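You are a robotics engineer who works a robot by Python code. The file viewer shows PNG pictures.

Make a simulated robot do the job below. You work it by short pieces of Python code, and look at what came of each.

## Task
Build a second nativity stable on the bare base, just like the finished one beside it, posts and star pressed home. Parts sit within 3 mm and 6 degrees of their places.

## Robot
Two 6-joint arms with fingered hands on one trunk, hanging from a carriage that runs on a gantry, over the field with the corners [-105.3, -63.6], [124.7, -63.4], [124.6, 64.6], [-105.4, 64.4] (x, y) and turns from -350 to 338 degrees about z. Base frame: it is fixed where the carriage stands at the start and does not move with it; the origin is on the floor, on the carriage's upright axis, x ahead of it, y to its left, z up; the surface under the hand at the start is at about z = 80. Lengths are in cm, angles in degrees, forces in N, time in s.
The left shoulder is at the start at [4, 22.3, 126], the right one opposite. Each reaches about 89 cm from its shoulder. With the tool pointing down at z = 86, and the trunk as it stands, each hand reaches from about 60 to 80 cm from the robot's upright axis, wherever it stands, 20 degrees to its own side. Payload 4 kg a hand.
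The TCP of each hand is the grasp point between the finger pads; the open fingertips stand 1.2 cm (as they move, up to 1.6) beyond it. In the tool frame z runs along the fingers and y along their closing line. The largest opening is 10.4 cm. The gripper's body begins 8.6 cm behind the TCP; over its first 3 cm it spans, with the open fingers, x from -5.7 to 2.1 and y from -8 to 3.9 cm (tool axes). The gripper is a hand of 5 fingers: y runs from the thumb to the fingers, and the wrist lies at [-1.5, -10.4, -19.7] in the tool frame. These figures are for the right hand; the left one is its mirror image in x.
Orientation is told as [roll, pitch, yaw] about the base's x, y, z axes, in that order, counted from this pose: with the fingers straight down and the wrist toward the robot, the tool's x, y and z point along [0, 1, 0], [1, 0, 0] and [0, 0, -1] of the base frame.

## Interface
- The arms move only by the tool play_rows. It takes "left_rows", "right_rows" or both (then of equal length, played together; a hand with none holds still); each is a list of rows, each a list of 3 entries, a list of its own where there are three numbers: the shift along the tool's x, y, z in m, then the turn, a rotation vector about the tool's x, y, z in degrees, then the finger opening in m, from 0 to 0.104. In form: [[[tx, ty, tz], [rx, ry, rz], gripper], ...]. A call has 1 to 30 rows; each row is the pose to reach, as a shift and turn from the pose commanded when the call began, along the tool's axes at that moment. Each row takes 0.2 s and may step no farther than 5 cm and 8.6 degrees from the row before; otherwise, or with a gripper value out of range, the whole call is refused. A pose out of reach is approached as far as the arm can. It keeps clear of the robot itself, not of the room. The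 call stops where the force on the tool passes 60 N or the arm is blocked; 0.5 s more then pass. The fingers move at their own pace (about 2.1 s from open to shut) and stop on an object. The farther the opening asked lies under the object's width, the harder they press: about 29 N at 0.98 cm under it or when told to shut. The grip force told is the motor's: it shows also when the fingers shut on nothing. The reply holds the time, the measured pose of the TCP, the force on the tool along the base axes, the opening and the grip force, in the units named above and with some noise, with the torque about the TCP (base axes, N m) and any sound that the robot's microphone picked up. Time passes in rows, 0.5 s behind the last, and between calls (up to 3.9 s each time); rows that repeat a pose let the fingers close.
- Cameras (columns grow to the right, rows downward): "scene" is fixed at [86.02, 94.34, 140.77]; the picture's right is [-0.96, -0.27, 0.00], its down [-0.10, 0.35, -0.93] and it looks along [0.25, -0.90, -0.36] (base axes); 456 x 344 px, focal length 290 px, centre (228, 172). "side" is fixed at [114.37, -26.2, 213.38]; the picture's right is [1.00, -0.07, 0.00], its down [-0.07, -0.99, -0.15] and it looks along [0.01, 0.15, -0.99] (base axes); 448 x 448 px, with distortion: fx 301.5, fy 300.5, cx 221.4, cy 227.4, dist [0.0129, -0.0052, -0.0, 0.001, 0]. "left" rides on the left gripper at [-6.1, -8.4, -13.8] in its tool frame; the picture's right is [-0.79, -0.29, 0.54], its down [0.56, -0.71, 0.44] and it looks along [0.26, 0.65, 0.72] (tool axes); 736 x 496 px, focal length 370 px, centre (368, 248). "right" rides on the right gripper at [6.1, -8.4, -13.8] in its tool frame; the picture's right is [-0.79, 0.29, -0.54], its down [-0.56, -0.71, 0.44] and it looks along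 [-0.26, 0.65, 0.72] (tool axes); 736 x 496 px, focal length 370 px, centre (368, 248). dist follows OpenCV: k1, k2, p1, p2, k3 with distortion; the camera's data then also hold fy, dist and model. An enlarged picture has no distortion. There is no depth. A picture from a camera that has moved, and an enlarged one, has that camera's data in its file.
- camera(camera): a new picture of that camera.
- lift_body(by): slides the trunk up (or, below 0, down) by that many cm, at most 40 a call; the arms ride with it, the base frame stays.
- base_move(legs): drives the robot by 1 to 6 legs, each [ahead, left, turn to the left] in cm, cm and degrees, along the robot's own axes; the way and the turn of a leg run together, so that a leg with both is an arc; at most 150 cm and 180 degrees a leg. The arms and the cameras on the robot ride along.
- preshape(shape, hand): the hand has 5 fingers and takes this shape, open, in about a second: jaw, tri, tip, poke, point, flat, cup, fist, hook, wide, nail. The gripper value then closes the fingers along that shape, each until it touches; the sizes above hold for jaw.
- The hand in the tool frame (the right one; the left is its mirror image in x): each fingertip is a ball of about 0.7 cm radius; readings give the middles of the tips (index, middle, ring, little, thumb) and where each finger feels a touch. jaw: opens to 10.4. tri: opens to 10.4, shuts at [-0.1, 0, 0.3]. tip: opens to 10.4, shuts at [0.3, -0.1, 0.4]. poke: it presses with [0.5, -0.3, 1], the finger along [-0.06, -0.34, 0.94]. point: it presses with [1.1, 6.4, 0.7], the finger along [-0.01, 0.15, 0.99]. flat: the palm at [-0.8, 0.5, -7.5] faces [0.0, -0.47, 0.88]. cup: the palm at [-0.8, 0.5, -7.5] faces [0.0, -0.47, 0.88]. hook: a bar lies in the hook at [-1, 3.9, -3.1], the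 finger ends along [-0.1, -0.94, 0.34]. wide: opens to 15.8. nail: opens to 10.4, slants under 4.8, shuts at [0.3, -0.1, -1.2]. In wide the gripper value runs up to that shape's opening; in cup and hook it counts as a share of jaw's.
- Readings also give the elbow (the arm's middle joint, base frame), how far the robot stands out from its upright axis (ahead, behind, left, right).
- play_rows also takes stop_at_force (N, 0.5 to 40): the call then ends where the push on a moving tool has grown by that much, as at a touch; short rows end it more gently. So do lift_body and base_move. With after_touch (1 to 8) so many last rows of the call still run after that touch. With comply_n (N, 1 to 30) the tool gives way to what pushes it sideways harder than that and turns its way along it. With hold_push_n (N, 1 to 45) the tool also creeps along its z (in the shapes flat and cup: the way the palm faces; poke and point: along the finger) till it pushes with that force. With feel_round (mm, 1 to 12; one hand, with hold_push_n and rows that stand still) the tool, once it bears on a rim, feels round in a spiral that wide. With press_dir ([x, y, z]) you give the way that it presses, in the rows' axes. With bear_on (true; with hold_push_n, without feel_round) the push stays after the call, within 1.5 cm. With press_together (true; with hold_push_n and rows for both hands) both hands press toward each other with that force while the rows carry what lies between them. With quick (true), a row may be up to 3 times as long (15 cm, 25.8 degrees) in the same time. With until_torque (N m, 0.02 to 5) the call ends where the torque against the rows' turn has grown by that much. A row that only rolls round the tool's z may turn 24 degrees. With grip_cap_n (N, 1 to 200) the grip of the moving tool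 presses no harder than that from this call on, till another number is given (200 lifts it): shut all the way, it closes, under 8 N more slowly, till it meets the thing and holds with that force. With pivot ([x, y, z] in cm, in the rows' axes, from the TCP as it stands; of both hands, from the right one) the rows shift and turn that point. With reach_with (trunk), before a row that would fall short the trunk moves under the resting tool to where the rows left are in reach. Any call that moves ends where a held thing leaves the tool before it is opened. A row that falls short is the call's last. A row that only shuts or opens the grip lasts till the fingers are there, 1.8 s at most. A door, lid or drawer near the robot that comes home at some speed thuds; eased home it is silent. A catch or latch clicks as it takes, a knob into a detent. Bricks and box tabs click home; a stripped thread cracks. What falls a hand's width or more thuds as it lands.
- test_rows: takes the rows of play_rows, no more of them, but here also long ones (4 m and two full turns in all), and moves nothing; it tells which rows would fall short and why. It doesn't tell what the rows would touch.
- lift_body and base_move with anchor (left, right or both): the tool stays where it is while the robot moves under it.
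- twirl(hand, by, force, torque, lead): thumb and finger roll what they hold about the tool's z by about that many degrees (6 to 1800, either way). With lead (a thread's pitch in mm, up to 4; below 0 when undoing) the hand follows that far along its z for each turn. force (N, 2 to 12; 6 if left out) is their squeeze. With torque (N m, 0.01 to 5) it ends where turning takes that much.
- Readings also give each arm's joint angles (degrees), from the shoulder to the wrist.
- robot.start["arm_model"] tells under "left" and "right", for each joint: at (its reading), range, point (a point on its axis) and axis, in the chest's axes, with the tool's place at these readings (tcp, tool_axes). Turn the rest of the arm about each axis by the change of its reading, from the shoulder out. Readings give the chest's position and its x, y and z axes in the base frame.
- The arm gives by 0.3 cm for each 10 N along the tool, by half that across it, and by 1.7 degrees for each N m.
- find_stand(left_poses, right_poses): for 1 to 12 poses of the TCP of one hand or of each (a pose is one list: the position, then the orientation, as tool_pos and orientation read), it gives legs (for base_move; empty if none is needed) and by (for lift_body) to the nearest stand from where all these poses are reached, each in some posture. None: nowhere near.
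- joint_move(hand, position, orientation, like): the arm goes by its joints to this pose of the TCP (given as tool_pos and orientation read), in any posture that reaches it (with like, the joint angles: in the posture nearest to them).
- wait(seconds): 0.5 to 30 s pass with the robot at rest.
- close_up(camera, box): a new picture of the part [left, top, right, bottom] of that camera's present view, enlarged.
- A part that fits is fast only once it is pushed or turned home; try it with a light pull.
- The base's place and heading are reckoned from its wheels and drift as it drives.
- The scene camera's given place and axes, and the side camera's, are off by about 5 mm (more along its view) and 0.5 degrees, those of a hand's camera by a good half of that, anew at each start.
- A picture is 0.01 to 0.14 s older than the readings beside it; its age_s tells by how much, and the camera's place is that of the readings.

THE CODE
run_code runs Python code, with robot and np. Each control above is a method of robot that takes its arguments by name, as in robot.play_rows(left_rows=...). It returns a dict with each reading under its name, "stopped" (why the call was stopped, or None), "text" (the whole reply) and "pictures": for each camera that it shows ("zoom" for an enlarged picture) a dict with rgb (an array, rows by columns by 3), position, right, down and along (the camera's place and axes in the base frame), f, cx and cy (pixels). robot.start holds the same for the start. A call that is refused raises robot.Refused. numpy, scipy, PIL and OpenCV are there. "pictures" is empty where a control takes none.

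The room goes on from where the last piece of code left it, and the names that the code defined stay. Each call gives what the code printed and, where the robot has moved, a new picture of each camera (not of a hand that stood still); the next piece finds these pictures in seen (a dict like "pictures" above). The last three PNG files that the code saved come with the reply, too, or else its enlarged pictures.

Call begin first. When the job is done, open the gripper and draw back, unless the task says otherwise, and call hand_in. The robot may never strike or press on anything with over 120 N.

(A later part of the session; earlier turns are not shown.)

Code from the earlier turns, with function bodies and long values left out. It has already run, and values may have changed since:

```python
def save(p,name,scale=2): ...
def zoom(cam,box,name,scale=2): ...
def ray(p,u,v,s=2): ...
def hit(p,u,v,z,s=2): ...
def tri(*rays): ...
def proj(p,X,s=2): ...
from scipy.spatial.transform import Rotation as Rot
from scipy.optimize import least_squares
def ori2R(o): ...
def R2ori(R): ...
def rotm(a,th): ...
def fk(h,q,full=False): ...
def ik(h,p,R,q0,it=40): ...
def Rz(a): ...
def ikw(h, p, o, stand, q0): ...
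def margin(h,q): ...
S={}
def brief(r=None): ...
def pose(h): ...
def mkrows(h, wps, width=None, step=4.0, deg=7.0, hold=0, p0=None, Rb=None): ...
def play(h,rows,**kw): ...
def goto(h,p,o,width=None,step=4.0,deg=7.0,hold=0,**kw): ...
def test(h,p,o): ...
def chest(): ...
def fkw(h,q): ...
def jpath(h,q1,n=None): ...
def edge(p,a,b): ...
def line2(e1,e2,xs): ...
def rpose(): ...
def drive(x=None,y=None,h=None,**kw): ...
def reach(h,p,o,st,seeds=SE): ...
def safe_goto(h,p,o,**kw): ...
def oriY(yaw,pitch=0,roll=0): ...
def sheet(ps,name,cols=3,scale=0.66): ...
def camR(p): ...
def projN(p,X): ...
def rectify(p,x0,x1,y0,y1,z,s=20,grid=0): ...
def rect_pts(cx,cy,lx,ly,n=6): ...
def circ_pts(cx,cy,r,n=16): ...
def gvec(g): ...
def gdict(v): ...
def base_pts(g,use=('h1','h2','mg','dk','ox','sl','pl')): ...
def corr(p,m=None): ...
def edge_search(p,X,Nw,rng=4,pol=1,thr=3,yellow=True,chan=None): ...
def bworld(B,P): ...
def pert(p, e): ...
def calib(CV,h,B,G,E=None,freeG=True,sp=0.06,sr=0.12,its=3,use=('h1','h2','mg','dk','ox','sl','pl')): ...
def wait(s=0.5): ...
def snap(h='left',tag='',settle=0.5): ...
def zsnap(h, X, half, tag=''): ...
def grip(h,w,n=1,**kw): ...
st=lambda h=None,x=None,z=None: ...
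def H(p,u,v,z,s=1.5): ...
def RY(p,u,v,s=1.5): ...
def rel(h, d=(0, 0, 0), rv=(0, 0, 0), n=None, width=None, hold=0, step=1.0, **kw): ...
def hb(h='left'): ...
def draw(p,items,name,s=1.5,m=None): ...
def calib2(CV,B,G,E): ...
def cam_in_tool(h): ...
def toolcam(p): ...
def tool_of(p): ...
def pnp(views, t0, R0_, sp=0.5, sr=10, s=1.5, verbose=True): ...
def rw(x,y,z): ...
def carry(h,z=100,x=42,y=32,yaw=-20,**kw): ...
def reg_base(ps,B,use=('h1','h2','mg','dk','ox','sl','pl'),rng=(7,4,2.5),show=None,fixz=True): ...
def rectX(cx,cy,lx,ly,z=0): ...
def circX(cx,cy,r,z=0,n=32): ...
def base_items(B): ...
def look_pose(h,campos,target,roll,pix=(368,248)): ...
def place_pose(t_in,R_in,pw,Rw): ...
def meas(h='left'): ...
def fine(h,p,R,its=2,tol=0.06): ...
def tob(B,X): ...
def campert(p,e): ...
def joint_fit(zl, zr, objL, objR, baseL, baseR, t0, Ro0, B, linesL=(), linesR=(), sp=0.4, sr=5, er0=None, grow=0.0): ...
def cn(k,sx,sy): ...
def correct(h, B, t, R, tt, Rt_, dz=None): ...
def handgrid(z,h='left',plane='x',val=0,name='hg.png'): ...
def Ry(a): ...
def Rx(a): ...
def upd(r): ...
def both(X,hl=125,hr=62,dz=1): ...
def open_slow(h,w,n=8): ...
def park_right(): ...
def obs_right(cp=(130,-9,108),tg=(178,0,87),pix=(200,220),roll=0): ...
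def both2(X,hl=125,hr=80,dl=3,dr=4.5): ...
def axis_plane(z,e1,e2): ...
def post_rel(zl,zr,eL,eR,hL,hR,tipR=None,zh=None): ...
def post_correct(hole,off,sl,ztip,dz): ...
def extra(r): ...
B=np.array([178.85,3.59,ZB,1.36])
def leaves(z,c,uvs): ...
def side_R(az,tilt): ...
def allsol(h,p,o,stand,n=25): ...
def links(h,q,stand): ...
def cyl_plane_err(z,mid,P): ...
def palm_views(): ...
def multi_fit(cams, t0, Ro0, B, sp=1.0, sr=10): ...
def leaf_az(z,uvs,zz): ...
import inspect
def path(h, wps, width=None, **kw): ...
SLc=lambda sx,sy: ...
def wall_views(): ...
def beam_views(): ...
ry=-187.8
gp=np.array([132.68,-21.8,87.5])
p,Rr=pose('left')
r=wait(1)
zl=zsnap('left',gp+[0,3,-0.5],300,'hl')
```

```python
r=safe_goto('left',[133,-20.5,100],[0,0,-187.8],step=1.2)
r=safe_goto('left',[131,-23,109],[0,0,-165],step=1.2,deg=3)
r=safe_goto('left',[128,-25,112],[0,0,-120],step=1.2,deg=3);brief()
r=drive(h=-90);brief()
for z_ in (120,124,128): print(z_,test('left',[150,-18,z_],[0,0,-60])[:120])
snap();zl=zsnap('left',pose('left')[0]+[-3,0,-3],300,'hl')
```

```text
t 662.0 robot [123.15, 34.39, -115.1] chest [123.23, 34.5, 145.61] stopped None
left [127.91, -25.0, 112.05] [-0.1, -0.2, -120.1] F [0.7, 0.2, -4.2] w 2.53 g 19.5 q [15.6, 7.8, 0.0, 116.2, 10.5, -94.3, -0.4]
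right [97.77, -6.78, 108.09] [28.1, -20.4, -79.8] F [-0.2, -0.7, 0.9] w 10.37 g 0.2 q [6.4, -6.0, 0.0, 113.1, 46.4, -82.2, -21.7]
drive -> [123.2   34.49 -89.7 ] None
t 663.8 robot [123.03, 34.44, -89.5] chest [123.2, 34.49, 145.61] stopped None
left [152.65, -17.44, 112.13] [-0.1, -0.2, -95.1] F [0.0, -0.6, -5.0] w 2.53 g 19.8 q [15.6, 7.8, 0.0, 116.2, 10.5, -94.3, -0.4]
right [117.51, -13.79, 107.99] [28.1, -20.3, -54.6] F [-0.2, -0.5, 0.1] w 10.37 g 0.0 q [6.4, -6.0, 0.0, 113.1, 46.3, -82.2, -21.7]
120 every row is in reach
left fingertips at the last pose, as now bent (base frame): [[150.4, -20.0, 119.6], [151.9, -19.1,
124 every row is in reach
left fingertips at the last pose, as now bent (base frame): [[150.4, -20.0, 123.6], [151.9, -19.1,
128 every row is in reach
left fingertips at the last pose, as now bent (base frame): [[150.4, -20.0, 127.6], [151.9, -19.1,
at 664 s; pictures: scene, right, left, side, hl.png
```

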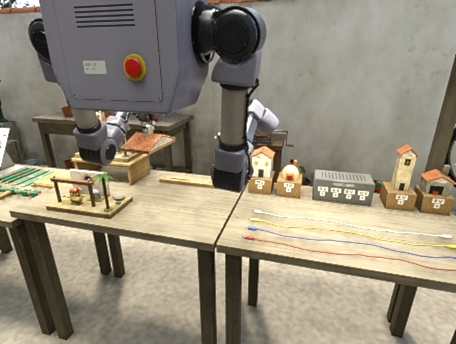

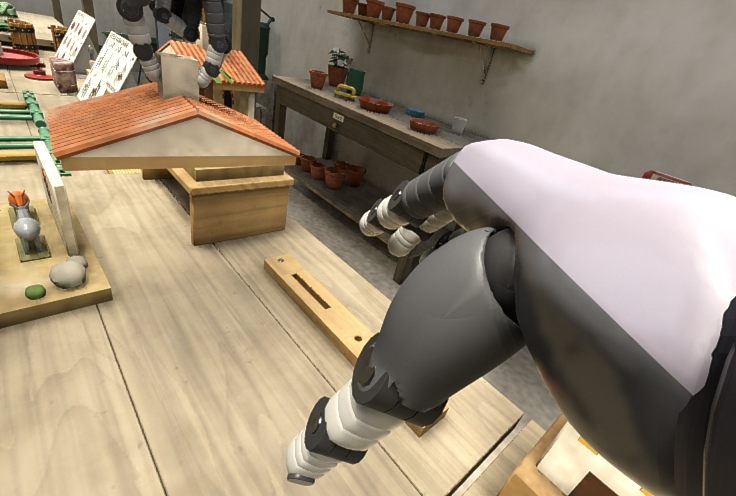

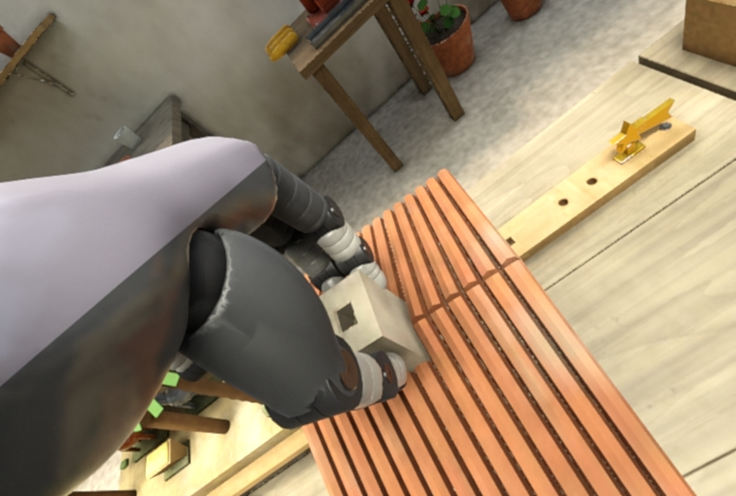

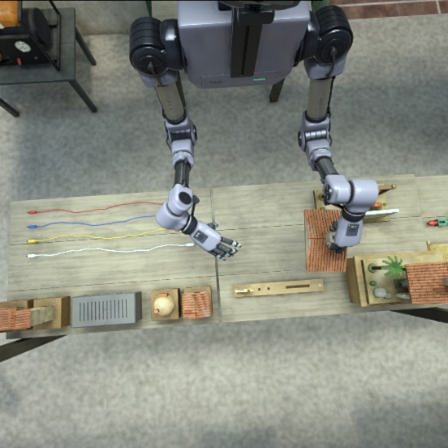

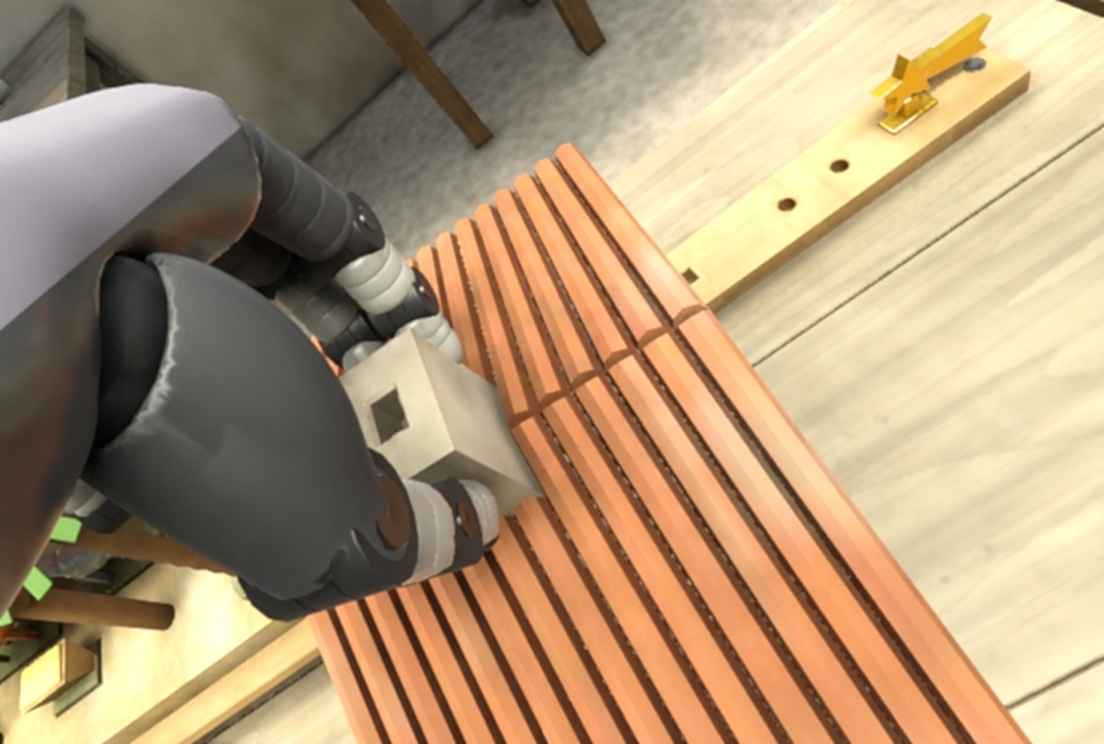

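```python
r=safe_goto('left',[150,-18,127],[0,0,-50],step=1.2,deg=3);brief()
for cp in [(118,-10,100),(120,-14,98),(115,-16,100),(122,-10,104),(122,-16,102)]:
  for pix in [(200,110),(330,70),(120,130)]:
    pR,RR=look_pose('right',np.array(cp,float),(150,-18,119.5),0,pix=pix);tt=test('right',pR,RR);w=pR+RR@np.array([-1.5,-10.4,-19.7]);print(cp,pix,np.round(pR,0),np.round(w,0),np.round(R2ori(RR),0),tt[:90].replace('\n',' '))
```

```text
t 668.0 robot [123.03, 34.44, -89.5] chest [123.22, 34.5, 145.61] stopped None
left [150.19, -17.87, 127.0] [-0.2, -0.1, -50.1] F [0.2, 0.1, -4.2] w 2.46 g 20.5 q [37.9, -14.6, 0.0, 109.9, -40.6, -112.5, 17.6]
right [117.56, -13.78, 107.98] [28.2, -20.3, -54.6] F [0.3, -0.4, -0.4] w 10.37 g 0.1 q [6.4, -6.0, 0.0, 113.1, 46.4, -82.2, -21.7]
(118, -10, 100) (200, 110) [132. -20. 100.] [111. -15.  95.] [ 70. -49. -74.] right hand would fall short: row 3 (row 3: the arm is stretched; short by 1.0 cm and 2.0 d
(118, -10, 100) (330, 70) [134. -15.  98.] [112. -17.  96.] [ 58. -49. -47.] right hand would fall short: row 3 (row 3: the arm is stretched; short by 1.6 cm and 4.0 d
(118, -10, 100) (120, 130) [130. -22. 100.] [111. -13.  95.] [ 76. -48. -87.] right hand would fall short: row 3 (row 3: the arm is stretched; short by 0.7 cm and 2.0 d
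(120, -14, 98) (200, 110) [135. -22.  99.] [114. -19.  93.] [ 76. -51. -72.] right hand would fall short: row 3 (row 3: the arm is stretched; short by 4.6 cm and 10.0 
(120, -14, 98) (330, 70) [137. -17.  98.] [115. -22.  94.] [ 62. -52. -44.] right hand would fall short: row 3 (row 3: the arm is stretched; short by 5.4 cm and 13.0 
(120, -14, 98) (120, 130) [134. -24.  99.] [113. -18.  92.] [ 83. -49. -86.] right hand would fall short: row 3 (row 3: the arm is stretched; short by 4.4 cm and 11.0 
(115, -16, 100) (200, 110) [131. -23.  99.] [109. -22.  95.] [ 68. -48. -61.] right hand would fall short: row 3 (row 3: the arm is stretched; short by 3.7 cm and 10.0 
(115, -16, 100) (330, 70) [132. -18.  98.] [110. -24.  97.] [ 56. -47. -36.] right hand would fall short: row 3 (row 3: the arm is stretched; short by 4.1 cm and 11.0 
(115, -16, 100) (120, 130) [129. -25. 100.] [108. -21.  95.] [ 74. -47. -75.] right hand would fall short: row 3 (row 3: the arm is stretched; short by 3.6 cm and 9.0 d
(122, -10, 104) (200, 110) [136. -20. 103.] [115. -14. 100.] [ 66. -47. -73.] every row is in reach right fingertips at the last pose, as now bent (base frame): [[137.5
(122, -10, 104) (330, 70) [138. -16. 101.] [116. -17. 101.] [ 56. -46. -48.] right hand would fall short: row 2, 3 (row 2: the arm would meet the robot's body; short b
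(122, -10, 104) (120, 130) [134. -22. 103.] [114. -13.  99.] [ 72. -47. -87.] every row is in reach right fingertips at the last pose, as now bent (base frame): [[134.9
(122, -16, 102) (200, 110) [138. -23. 102.] [116. -22.  97.] [ 71. -49. -65.] right hand would fall short: row 3 (row 3: the arm is stretched; short by 4.4 cm and 9.0 d
(122, -16, 102) (330, 70) [139. -18. 101.] [117. -24.  98.] [ 59. -50. -38.] right hand would fall short: row 3 (row 3: the arm is stretched; short by 4.9 cm and 11.0 
(122, -16, 102) (120, 130) [136. -26. 102.] [115. -21.  97.] [ 78. -48. -79.] right hand would fall short: row 3 (row 3: the arm is stretched; short by 4.0 cm and 8.0 d
at 668 s; pictures: scene, left, side
```

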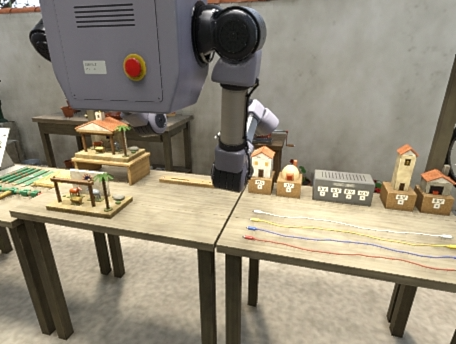

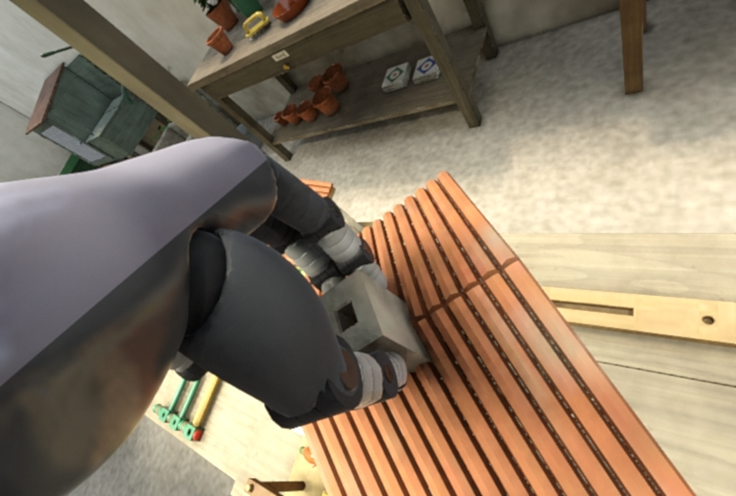

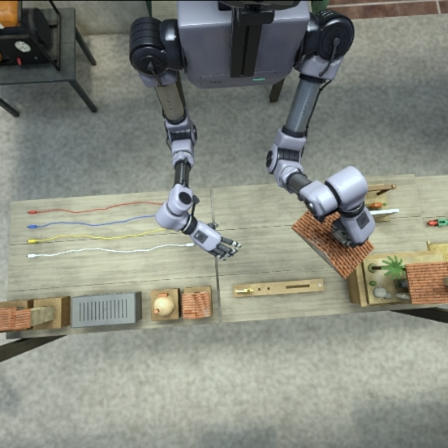

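```python
r=obs_right(cp=(122,-10,104),tg=(150,-18,119.5),pix=(200,110));brief()
snap('right');zu=zsnap('right',[150,-18,119.5],200,'hr')
```

```text
t 669.6 robot [123.03, 34.44, -89.5] chest [123.21, 34.5, 145.61] stopped None
left [150.18, -17.87, 126.96] [-0.1, -0.1, -50.2] F [0.0, 0.0, -5.0] w 2.46 g 20.1 q [37.9, -14.6, 0.0, 109.9, -40.6, -112.5, 17.5]
right [135.69, -20.05, 102.76] [66.3, -47.7, -73.2] F [-0.6, 0.3, -0.2] w 10.37 g 0.0 q [27.7, -10.7, 0.0, 43.9, 105.0, -64.3, -78.2]
at 670 s; pictures: scene, right, side, hr.png
```

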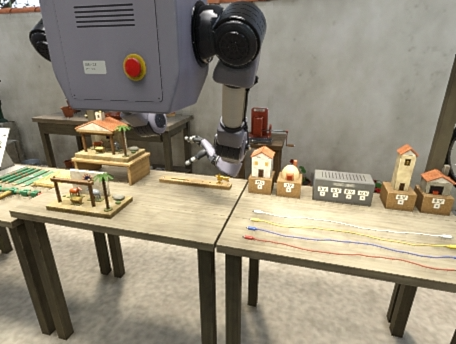

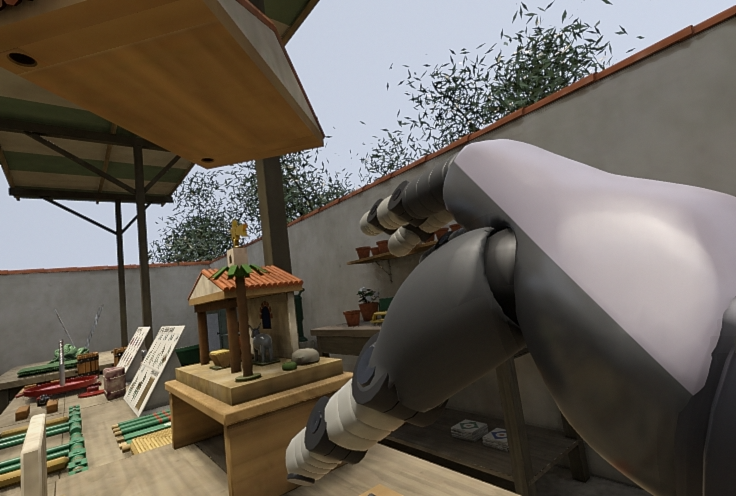

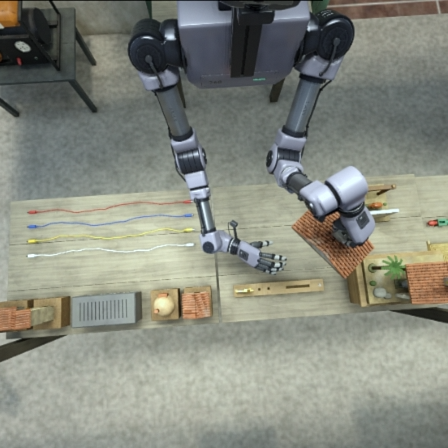

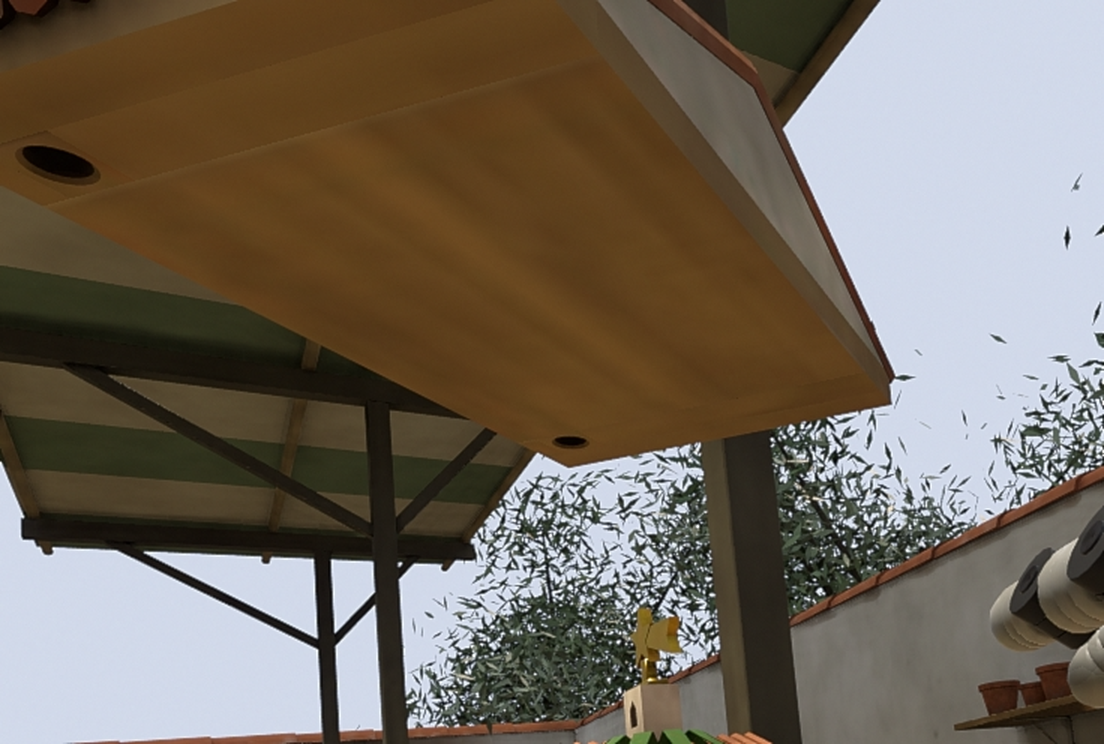

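```python
r=safe_goto('left',[153,-22,125.5],[0,0,-75],step=1.0,deg=3);brief()
snap('right');zu=zsnap('right',[153,-22,118],190,'hr')
```

```text
t 672.4 robot [123.03, 34.44, -89.5] chest [123.22, 34.5, 145.61] stopped None
left [152.82, -22.07, 125.56] [0.1, 0.2, -74.5] F [0.2, 0.1, -4.0] w 2.46 g 20.1 q [38.4, -1.0, 0.0, 108.2, -10.8, -110.5, 8.4]
right [135.7, -20.01, 102.74] [66.1, -47.6, -73.1] F [0.2, 0.1, -0.3] w 10.37 g 0.2 q [27.5, -10.7, 0.0, 44.4, 104.6, -64.2, -77.8]
at 673 s; pictures: scene, left, side, hr.png
```

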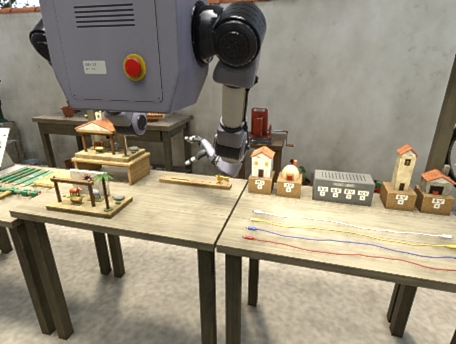

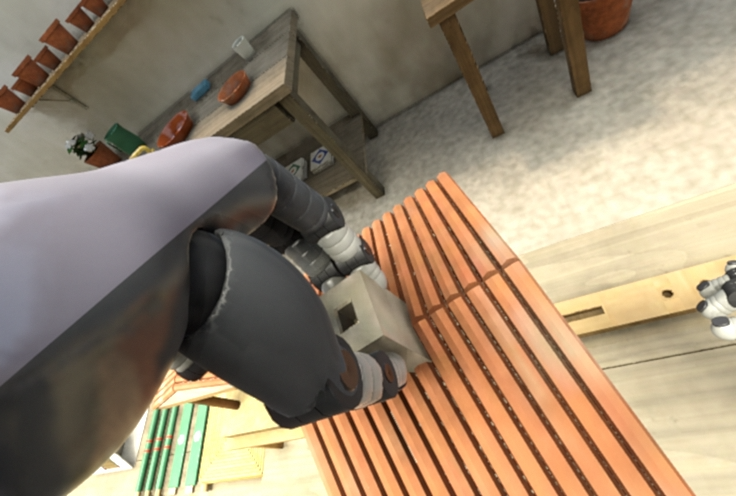

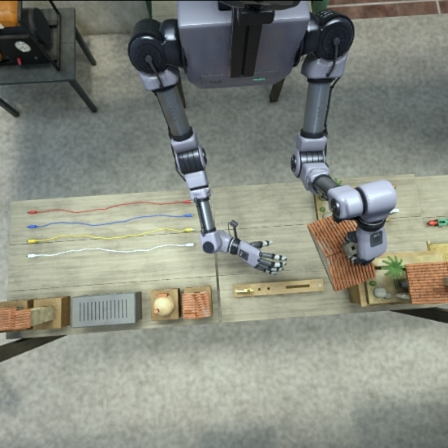

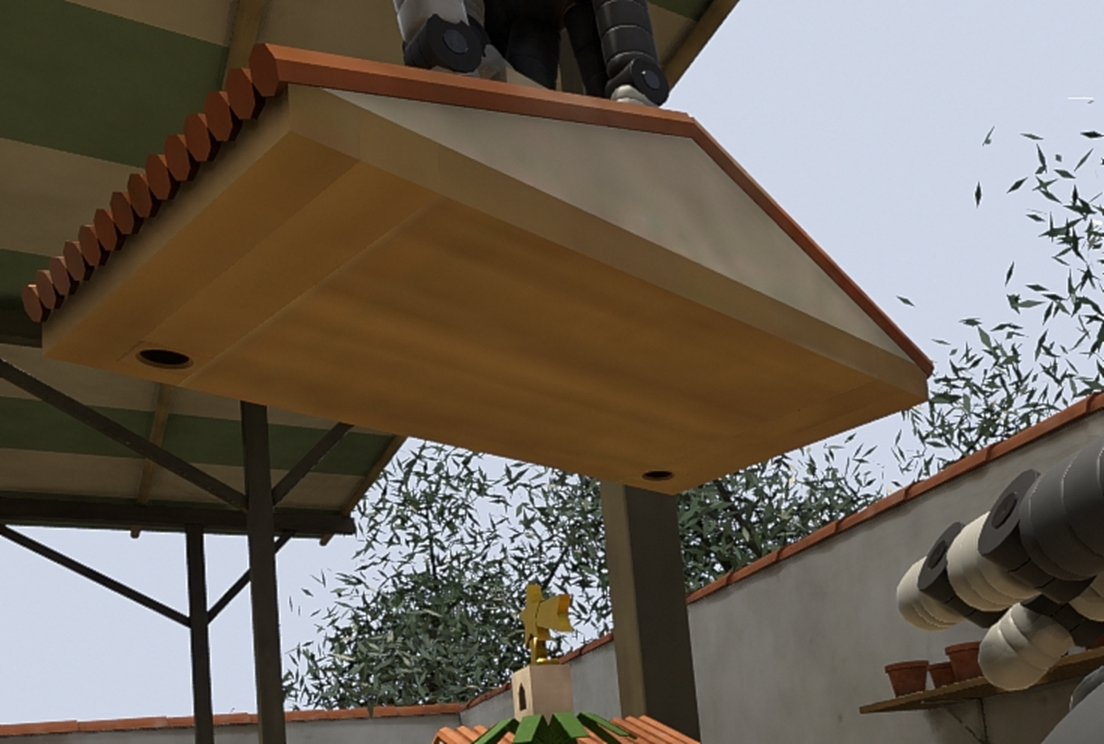

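```python
p,Rr=pose('left');R0=Rz(-74.5);t0=p+R0@np.array([0,5,-7.5]);q=corr(zu)
def mk(g):
    a,yf,yb,h=g
    return [((-a,-yb,0),(289,133)),((-a,yf,0),(42,357)),((a,yf,0),(673,495)),((a,-yb,0),(927,401)),((-8.63,0,0),(165,359)),((8.63,0,0),(658,476)),((-a,-yb,h),(289,84)),((a,-yb,h),(927,377)),((-a,yf,h),(42,322))]
def res(x):
    R=Rot.from_rotvec(np.radians(x[3:6])).as_matrix()@R0;t=t0+x[:3]
    return np.concatenate([projN(q,R@np.array(X)+t)*1.5-uv for X,uv in mk(x[6:])])
f=least_squares(res,np.r_[np.zeros(6),11,1.3,12,1]);print(np.round(f.fun,1));print(np.round(f.x,2),np.round(np.sqrt(np.diag(np.linalg.inv(f.jac.T@f.jac)))*1.5,2))
RG=f.x[6:]
Rf=Rot.from_rotvec(np.radians(f.x[3:6])).as_matrix()@R0;tf=t0+f.x[:3]
print('in tool',Rr.T@(tf-p),np.degrees(Rot.from_matrix(Rf@R0.T).as_rotvec()))
for uv,yy in [((693,118),-RG[2]+0.3),((693,137),-RG[2]),((265,70),-RG[2]+0.45),((33,303),RG[1]-0.45)]:
    o,d=ray(q,*uv,1.5);o=Rf.T@(o-tf);d=Rf.T@d;print(uv,np.round(o+d*(yy-o[1])/d[1],2))
```

```text
[ 0.9 -1.   0.2 -0.3 -0.6  0.4  1.7  0.8  0.   0.6  0.4  0.1 -1.   1.3 -1.4 -1.2 -0.2 -0.6]
[ 0.19  0.16 -0.38  0.94 -0.26  0.74 10.84  1.63 11.77  0.98] [0.18 0.04 0.07 0.17 0.2  0.18 0.04 0.09 0.11 0.03]
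in tool [ 5.22 -0.08  7.88] [ 0.94 -0.26  0.74]
(693, 118) [  0.51 -11.47   6.03]
(693, 137) [  0.12 -11.77   5.12]
(265, 70) [-11.04 -11.32   1.42]
(33, 303) [-11.14   1.18   1.22]
at 673 s; pictures: none, as the robot has not moved
```

```python
r=safe_goto('right',[126,-17,104],[45,-35,-60]);r=park_right();brief()
r=safe_goto('left',[150,-16,116],[0,0,-40],step=1.2,deg=3);brief()
r=drive(h=-72);brief()
print(test('left',[179.3,-2,110],[0,0,1.0])[:200])
```

```text
SKIP [126, -17, 104] [45, -35, -60] right hand would fall short: row 1, 2 (row 1: the arm is stretched; short by 2.9 cm and 5.0 degrees; no clear posture reaches the last pose from here; with reach_with the robot looks for a place from 
SKIP [117.49 -13.53 108.  ] [28, -20, np.float64(-54.67341759363225)] right hand would fall short: row 1, 2, 3 (row 1: the arm is stretched; short by 4.5 cm and 9.0 degrees; no clear posture reaches the last pose from here; with reach_with the robot looks for a place fr
t 672.9 robot [123.03, 34.44, -89.5] chest [123.22, 34.5, 145.61] stopped None
left [152.84, -22.08, 125.59] [0.0, 0.2, -74.5] F [0.2, 0.0, -4.6] w 2.46 g 19.5 q [38.4, -1.0, 0.0, 108.2, -10.8, -110.5, 8.5]
right [135.71, -20.02, 102.74] [66.1, -47.6, -73.1] F [-0.3, -0.1, 0.3] w 10.37 g 0.1 q [27.5, -10.7, 0.0, 44.4, 104.6, -64.2, -77.8]
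SKIP [150, -16, 116] [0, 0, -40] left hand would fall short: row 1, 2 (row 1: joint 5 at its end (1 is at the shoulder); short by 3.5 cm and 10.0 degrees; another posture of the arm reaches the last pose; with reach_with the robot lo
t 672.9 robot [123.03, 34.44, -89.5] chest [123.22, 34.5, 145.61] stopped None
left [152.84, -22.08, 125.59] [0.0, 0.2, -74.5] F [0.2, 0.0, -4.6] w 2.46 g 19.5 q [38.4, -1.0, 0.0, 108.2, -10.8, -110.5, 8.5]
right [135.71, -20.02, 102.74] [66.1, -47.6, -73.1] F [-0.3, -0.1, 0.3] w 10.37 g 0.1 q [27.5, -10.7, 0.0, 44.4, 104.6, -64.2, -77.8]
drive -> [123.22  34.49 -72.24] None
t 674.6 robot [123.3, 34.46, -72.0] chest [123.22, 34.49, 145.61] stopped None
left [168.36, -10.7, 125.41] [0.0, 0.2, -57.0] F [-0.9, 0.3, -4.8] w 2.46 g 20.2 q [38.4, -1.0, 0.0, 108.3, -10.8, -110.6, 8.5]
right [151.48, -13.76, 102.65] [66.2, -47.6, -55.6] F [0.5, 0.6, 0.2] w 10.37 g 0.0 q [27.5, -10.7, 0.0, 44.3, 104.6, -64.2, -77.9]
left hand would fall short: row 2, 3 (row 2: joint 5 at its end (1 is at the shoulder); short by 7.1 cm and 20.0 degrees; another posture of the arm reaches the last pose; with reach_with the robot lo
at 675 s; pictures: scene, right, left, side
```

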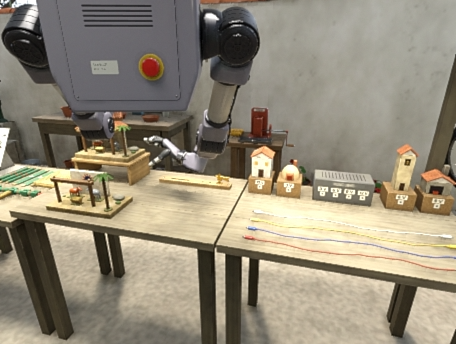

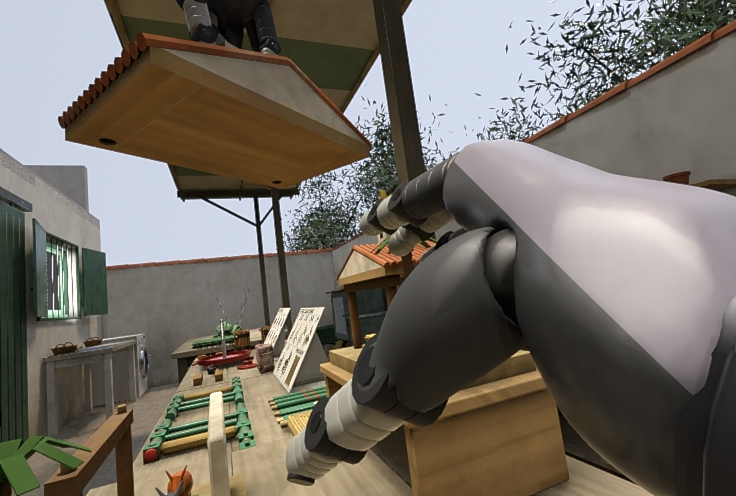

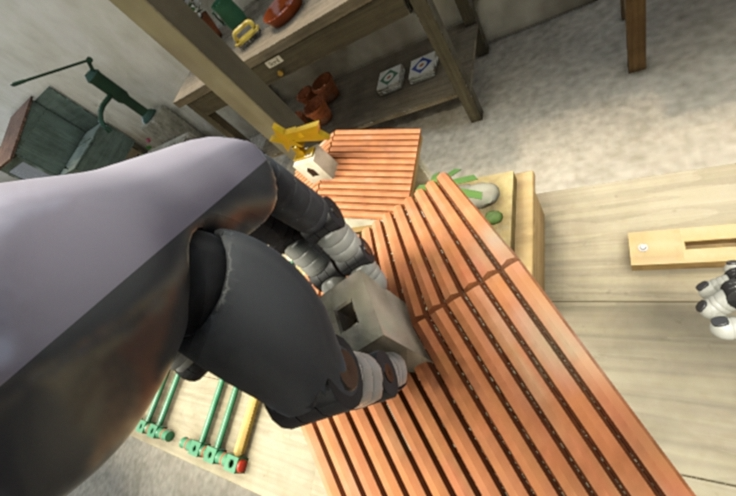

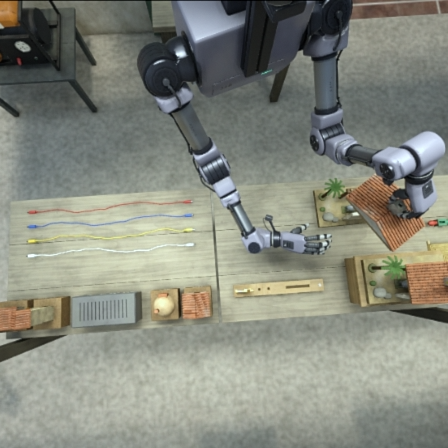

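```python
def safe_goto(h,p,o,**kw):
    t=test(h,p,o)
    if 'every row is in reach' not in t: raise RuntimeError('SKIP %s %s %s'%(p,o,t[:200]))
    return goto(h,p,o,**kw)
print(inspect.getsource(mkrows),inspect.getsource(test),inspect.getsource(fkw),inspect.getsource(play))
print(robot.start['arm_model']['left']['range'])
q0=np.array(S['right_joint angles']);q1=np.array([6.2,-6.2,0,113.1,45.6,-82.3,-21.7])
for a in np.linspace(0,1,6):
    q=q0+(q1-q0)*a;x=fkw('right',q);print(round(a,2),np.round(x[0],1),np.round(R2ori(x[1]),0),np.round(links('right',q,st())[-2],1))
```

```text
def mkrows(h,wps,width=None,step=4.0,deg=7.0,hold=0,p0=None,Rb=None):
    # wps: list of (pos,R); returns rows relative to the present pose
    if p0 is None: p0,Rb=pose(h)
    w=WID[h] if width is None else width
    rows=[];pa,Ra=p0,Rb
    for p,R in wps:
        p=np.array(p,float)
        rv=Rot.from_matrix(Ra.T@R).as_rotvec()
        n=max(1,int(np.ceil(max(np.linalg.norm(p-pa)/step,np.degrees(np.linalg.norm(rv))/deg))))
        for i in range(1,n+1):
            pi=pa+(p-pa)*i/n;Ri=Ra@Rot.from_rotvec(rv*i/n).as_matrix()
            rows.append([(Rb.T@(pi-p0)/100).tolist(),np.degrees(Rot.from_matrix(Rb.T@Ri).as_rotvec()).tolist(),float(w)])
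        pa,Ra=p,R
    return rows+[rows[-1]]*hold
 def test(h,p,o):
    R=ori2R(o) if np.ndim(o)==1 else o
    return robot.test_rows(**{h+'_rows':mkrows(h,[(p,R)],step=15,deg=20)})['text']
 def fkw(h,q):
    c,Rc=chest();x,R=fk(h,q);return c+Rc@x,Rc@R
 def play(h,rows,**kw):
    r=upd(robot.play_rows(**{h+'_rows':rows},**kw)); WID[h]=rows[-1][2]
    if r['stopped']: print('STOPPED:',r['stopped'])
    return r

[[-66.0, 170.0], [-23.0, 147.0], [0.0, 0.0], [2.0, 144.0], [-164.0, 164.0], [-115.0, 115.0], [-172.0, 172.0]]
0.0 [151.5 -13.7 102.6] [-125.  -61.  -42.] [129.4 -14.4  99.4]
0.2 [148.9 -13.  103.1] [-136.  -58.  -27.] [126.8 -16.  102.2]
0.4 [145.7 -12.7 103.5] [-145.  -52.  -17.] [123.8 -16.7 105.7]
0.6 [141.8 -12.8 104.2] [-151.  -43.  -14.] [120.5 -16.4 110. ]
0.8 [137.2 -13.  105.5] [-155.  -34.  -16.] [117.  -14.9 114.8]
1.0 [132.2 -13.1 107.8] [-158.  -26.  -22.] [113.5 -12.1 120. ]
at 675 s; pictures: none, as the robot has not moved
```

```python
r=upd(robot.joint_move(hand='right',position=[132.2,-13.1,107.8],orientation=[27.8,-19.8,-37.3],like=q1.tolist()));brief()
r=safe_goto('left',[173,-5,113],[0,0,-57],step=1.2,deg=3);brief()
r=safe_goto('left',[179.3,-2,109],[0,0,-25],step=1.2,deg=3)
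r=safe_goto('left',[179.5,-1.8,108],[0,0,1.0],step=1.2,deg=3);brief()
```

```text
t 677.0 robot [123.3, 34.45, -72.0] chest [123.21, 34.49, 145.61] stopped None
left [168.37, -10.69, 125.42] [0.0, 0.2, -57.0] F [-0.5, -0.1, -4.7] w 2.46 g 19.9 q [38.4, -1.0, 0.0, 108.4, -10.8, -110.6, 8.5]
right [132.09, -13.23, 107.84] [28.1, -20.0, -37.5] F [0.8, 0.1, -0.4] w 10.37 g 0.0 q [6.2, -6.0, 0.0, 112.9, 45.9, -82.1, -21.7]
Traceback (most recent call last):
  File "code176", line 2, in <module>
    r=safe_goto('left',[173,-5,113],[0,0,-57],step=1.2,deg=3);brief()
  File "code175", line 3, in safe_goto
    if 'every row is in reach' not in t: raise RuntimeError('SKIP %s %s %s'%(p,o,t[:200]))
                                         ^^^^^^^^^^^^^^^^^^^^^^^^^^^^^^^^^^^^^^^^^^^^^^^^^
RuntimeError: SKIP [173, -5, 113] [0, 0, -57] left hand would fall short: row 1 (row 1: joint 5 at its end (1 is at the shoulder); short by 7.9 cm and 0.0 degrees; the last pose is in reach with the trunk moved by 5.0 cm; with reach_with the robo
at 677 s; pictures: scene, right, side
```

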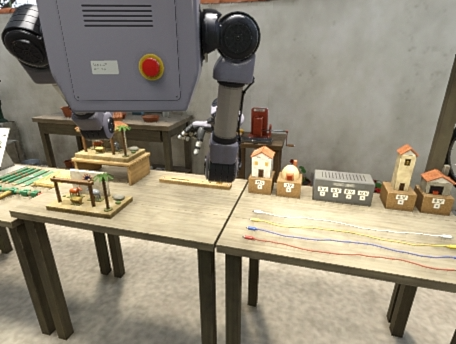

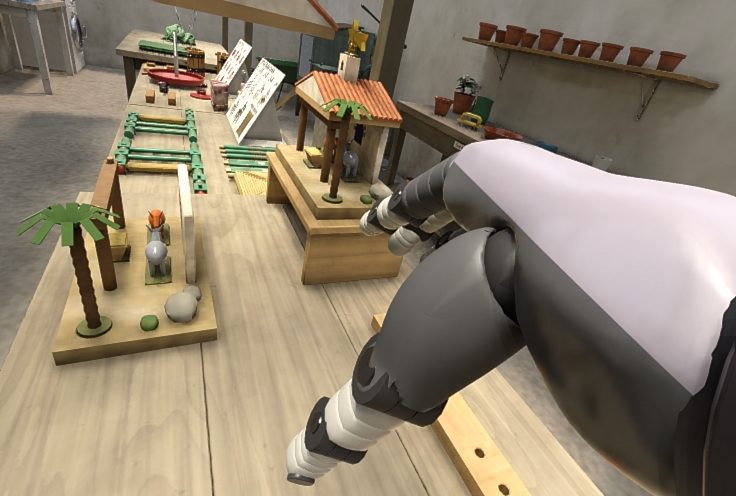

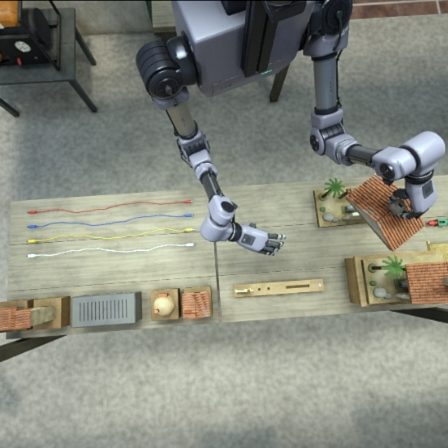

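```python
def test2(h,wps,step=2,deg=4):
    rows=mkrows(h,[(p,ori2R(o)) for p,o in wps],step=step,deg=deg);return robot.test_rows(**{h+'_rows':rows[:30]})['text'].split('\n')[0][:160]
q=np.array(S['left_joint angles']);p0=pose('left')[0]
for tg,o in [([173,-5,113],[0,0,-57]),([168.4,-10.7,115],[0,0,-57]),([170,-10,115],[0,0,-70]),([174,-8,115],[0,0,-70])]:
    qq=q.copy();out=[]
    for a in np.linspace(0,1,5):
        qq,ok=ikw('left',p0+(np.array(tg)-p0)*a,[0,0,-57+(o[2]+57)*a],st(),qq);out.append((int(qq[5]),ok))
    print(tg,o,out,test2('left',[(tg,o)]))
```

```text
[173, -5, 113] [0, 0, -57] [(-71, True), (-76, True), (-83, True), (-91, True), (-105, False)] left hand would fall short: row 5, 6, 7, 8 (row 5: joint 5 at its end (1 is at the shoulder); short by 1.9 cm and 0.0 degrees; the last pose is in reach with th
[168.4, -10.7, 115] [0, 0, -57] [(-71, True), (-76, True), (-83, True), (-93, True), (-95, False)] left hand would fall short: row 3, 4, 5, 6 (row 3: joint 5 at its end (1 is at the shoulder); short by 1.3 cm and 0.0 degrees; the last pose is in reach with th
[170, -10, 115] [0, 0, -70] [(-71, True), (-75, True), (-80, True), (-87, True), (-100, False)] left hand would fall short: row 4, 5, 6 (row 4: joint 5 at its end (1 is at the shoulder); short by 1.5 cm and 2.0 degrees; the last pose is in reach with the t
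[174, -8, 115] [0, 0, -70] [(-71, True), (-74, True), (-79, True), (-86, True), (-100, False)] every row is in reach
at 677 s; pictures: scene, side
```

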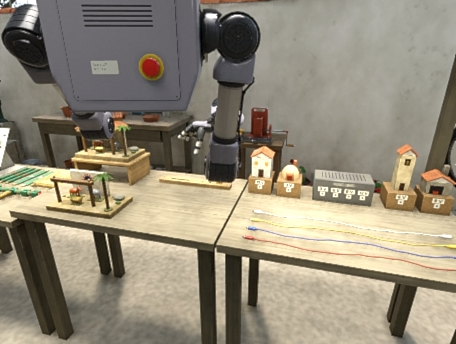

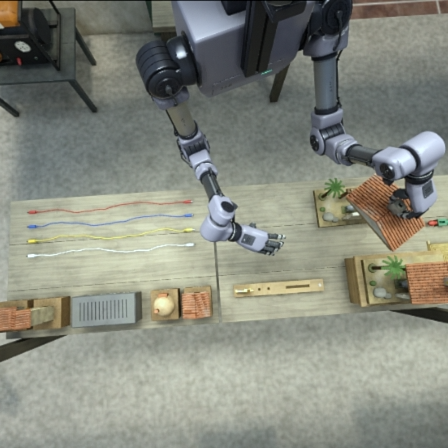

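```python
import types,dis
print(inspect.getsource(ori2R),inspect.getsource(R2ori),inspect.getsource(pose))
def gl(code):
    s={i.argval for i in dis.get_instructions(code) if i.opname=='LOAD_GLOBAL'}
    for c in code.co_consts:
        if isinstance(c,types.CodeType): s|=gl(c)
    return s
mine={'R0','P','L','q0','q1','f','res','mk','t0','RG','ax','x_','R_','pts_','qp','h1','h2','cs','hA','hB','bc','gp','ry','sl','d','p','Rr','cams','RC','HF','WX','WY','WH','BL','BW','BH','SH','path','src','best','tt','w','out','e','k','a','b','z1','z2','za','zb','zc','zu','q','x','t','R','r','o','s_','hd','z0','Rf','tf','X','uv','cp','pix','pR','RR','wps','i','u','v','z_','pts','zl','zr','zt','SLc','byaw','qq','tg','yy','c'}
for n_,fn in list(globals().items()):
    if isinstance(fn,types.FunctionType):
        z=gl(fn.__code__)&mine
        if z: print(n_,z)
```

```text
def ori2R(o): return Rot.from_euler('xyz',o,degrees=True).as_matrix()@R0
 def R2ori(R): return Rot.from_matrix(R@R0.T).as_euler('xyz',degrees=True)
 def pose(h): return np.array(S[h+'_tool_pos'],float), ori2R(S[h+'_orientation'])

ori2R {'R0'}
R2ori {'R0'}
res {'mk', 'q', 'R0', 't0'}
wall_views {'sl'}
at 677 s; pictures: none, as the robot has not moved
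```

```python
R0=np.array([[0,1,0],[1,0,0],[0,0,-1.]])
for h in ('left','right'):
    x=fkw(h,np.array(S[h+'_joint angles']));print(np.round(x[0],1),np.round(R2ori(x[1]),1),S[h+'_tool_pos'],S[h+'_orientation'])
assert abs(R2ori(fkw('left',np.array(S['left_joint angles']))[1])[2]-S['left_orientation'][2])<1.5
r=safe_goto('left',[173,-5,113],[0,0,-57],step=1.2,deg=3);brief()
r=safe_goto('left',[179.3,-2,109],[0,0,-25],step=1.2,deg=3)
r=safe_goto('left',[179.5,-1.8,108],[0,0,1.0],step=1.2,deg=3);brief()
```

```text
[168.4 -10.6 125.5] [  0.    0.2 -57. ] [168.37, -10.69, 125.42] [0.0, 0.2, -57.0]
[132.2 -13.1 107.7] [ 28.1 -19.8 -37.4] [132.09, -13.23, 107.84] [28.1, -20.0, -37.5]
t 680.0 robot [123.3, 34.46, -72.0] chest [123.22, 34.5, 145.61] stopped None
left [172.97, -4.84, 113.1] [0.0, 0.2, -57.0] F [0.3, -0.7, -4.0] w 2.46 g 20.1 q [17.1, 13.1, 0.0, 112.9, 3.4, -94.4, 16.8]
right [132.13, -13.21, 107.81] [28.0, -19.9, -37.2] F [-0.7, 0.2, 0.3] w 10.37 g 0.0 q [6.3, -6.0, 0.0, 112.8, 46.1, -82.1, -21.8]
t 684.9 robot [123.3, 34.45, -72.0] chest [123.21, 34.48, 145.61] stopped None
left [179.46, -1.85, 107.86] [0.1, 0.2, 1.1] F [-0.5, -0.1, -3.7] w 2.46 g 20.0 q [21.3, 8.8, 0.0, 91.7, -26.8, -99.1, 63.4]
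right [132.12, -13.24, 107.82] [28.0, -19.9, -37.2] F [0.2, -0.2, 0.0] w 10.37 g 0.0 q [6.3, -6.0, 0.0, 112.8, 46.0, -82.1, -21.8]
at 685 s; pictures: scene, left, side
```

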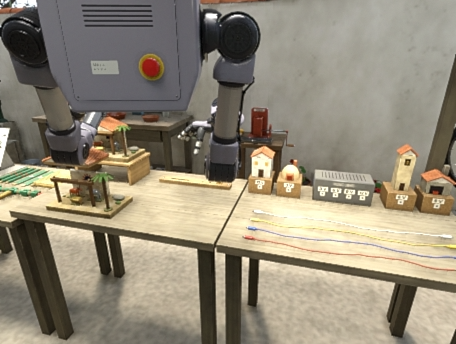

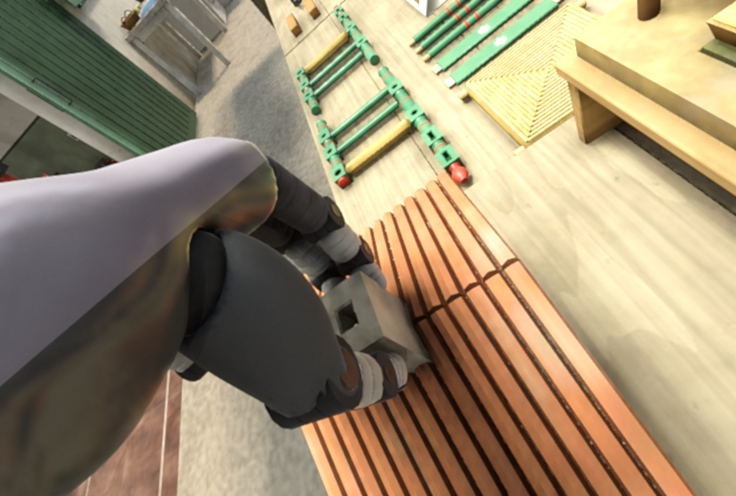

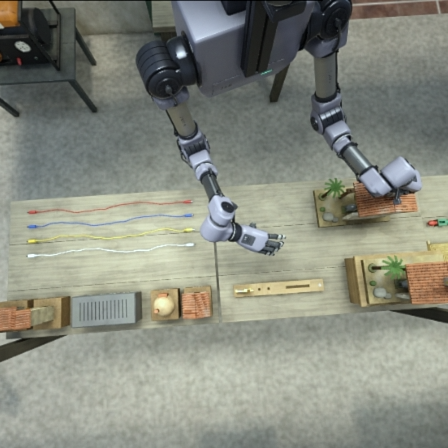

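```python
import re
for cp in [(128,-12,97),(126,-6,96),(130,-4,96),(124,-14,98),(122,-8,95),(128,2,96),(120,-18,99)]:
  for pix in [(140,200),(230,170)]:
    pR,RR=look_pose('right',np.array(cp,float),(175,0,94),0,pix=pix);tt=test('right',pR,RR);w=pR+RR@np.array([-1.5,-10.4,-19.7]);th=pR+RR@np.array([0,-6,0.2]);print(cp,pix,'tcp',np.round(pR,0),'wrist',np.round(w,0),'thumb',np.round(th,0),tt[:80].replace('\n',' '))
```

```text
(128, -12, 97) (140, 200) tcp [143. -17.  91.] wrist [122. -19.  95.] thumb [140. -14.  87.] right hand would fall short: row 2 (row 2: the arm is stretched; short by 1.6 cm
(128, -12, 97) (230, 170) tcp [143. -14.  90.] wrist [123. -20.  95.] thumb [139. -11.  86.] right hand would fall short: row 2 (row 2: the arm is stretched; short by 2.3 cm
(126, -6, 96) (140, 200) tcp [141. -13.  90.] wrist [119. -12.  94.] thumb [138.  -9.  86.] every row is in reach right fingertips at the last pose, as now bent (base frame
(126, -6, 96) (230, 170) tcp [141. -10.  89.] wrist [120. -13.  94.] thumb [137.  -7.  85.] every row is in reach right fingertips at the last pose, as now bent (base frame
(130, -4, 96) (140, 200) tcp [145. -11.  90.] wrist [123. -10.  94.] thumb [141.  -8.  86.] every row is in reach right fingertips at the last pose, as now bent (base frame
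(130, -4, 96) (230, 170) tcp [145.  -8.  89.] wrist [124. -11.  94.] thumb [141.  -5.  85.] every row is in reach right fingertips at the last pose, as now bent (base frame
(124, -14, 98) (140, 200) tcp [139. -19.  92.] wrist [118. -21.  96.] thumb [136. -16.  88.] right hand would fall short: row 2 (row 2: the arm is stretched; short by 1.2 cm
(124, -14, 98) (230, 170) tcp [139. -15.  90.] wrist [119. -22.  97.] thumb [135. -13.  87.] right hand would fall short: row 2 (row 2: the arm is stretched; short by 1.8 cm
(122, -8, 95) (140, 200) tcp [137. -14.  90.] wrist [115. -14.  93.] thumb [134. -11.  86.] every row is in reach right fingertips at the last pose, as now bent (base frame
(122, -8, 95) (230, 170) tcp [138. -11.  88.] wrist [116. -16.  93.] thumb [133.  -9.  85.] every row is in reach right fingertips at the last pose, as now bent (base frame
(128, 2, 96) (140, 200) tcp [142.  -7.  90.] wrist [120.  -3.  94.] thumb [139.  -3.  86.] every row is in reach right fingertips at the last pose, as now bent (base frame
(128, 2, 96) (230, 170) tcp [142.  -4.  89.] wrist [121.  -4.  94.] thumb [139.  -1.  85.] every row is in reach right fingertips at the last pose, as now bent (base frame
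(120, -18, 99) (140, 200) tcp [136. -22.  93.] wrist [114. -26.  97.] thumb [132. -19.  89.] right hand would fall short: row 2 (row 2: the arm is stretched; short by 2.1 cm
(120, -18, 99) (230, 170) tcp [135. -19.  91.] wrist [115. -26.  98.] thumb [131. -17.  88.] right hand would fall short: row 2 (row 2: the arm is stretched; short by 2.7 cm
at 685 s; pictures: scene, side
```

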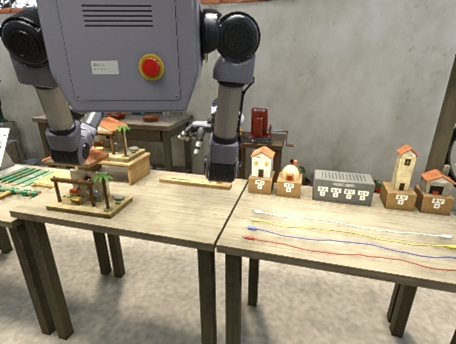

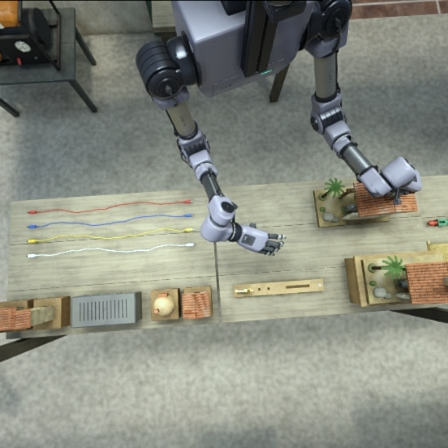

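```python
pR,RR=look_pose('right',np.array((126,-6,96),float),(175,0,94),0,pix=(140,200))
r=safe_goto('right',pR+[0,0,4],RR,step=2.5,stop_at_force=5) if False else safe_goto('right',pR,RR,step=2.5);brief()
def roof_views():
    snap('right');zr=zsnap('right',bworld(B,np.array([-8,-4.5,11.])),105,'hr')
    zt=zoom('side',[305,150,425,240],'ht');zt['hand']=None
    zs=zoom('scene',[44,140,136,220],'hs');zs['hand']=None
    return zr,zt,zs
zr,zt,zs=roof_views()
```

```text
t 686.9 robot [123.3, 34.45, -72.0] chest [123.21, 34.5, 145.61] stopped None
left [179.46, -1.88, 107.89] [0.2, 0.0, 1.0] F [-0.5, 0.6, -5.3] w 2.46 g 20.1 q [21.3, 8.7, 0.0, 91.6, -26.9, -99.0, 63.3]
right [140.87, -12.65, 90.36] [44.3, -38.2, -43.9] F [0.3, 1.3, 0.5] w 10.38 g 0.1 q [18.4, -3.2, 0.0, 50.0, 94.0, -60.7, -78.8]
at 687 s; pictures: scene, right, side, hr.png, ht.png, hs.png
```

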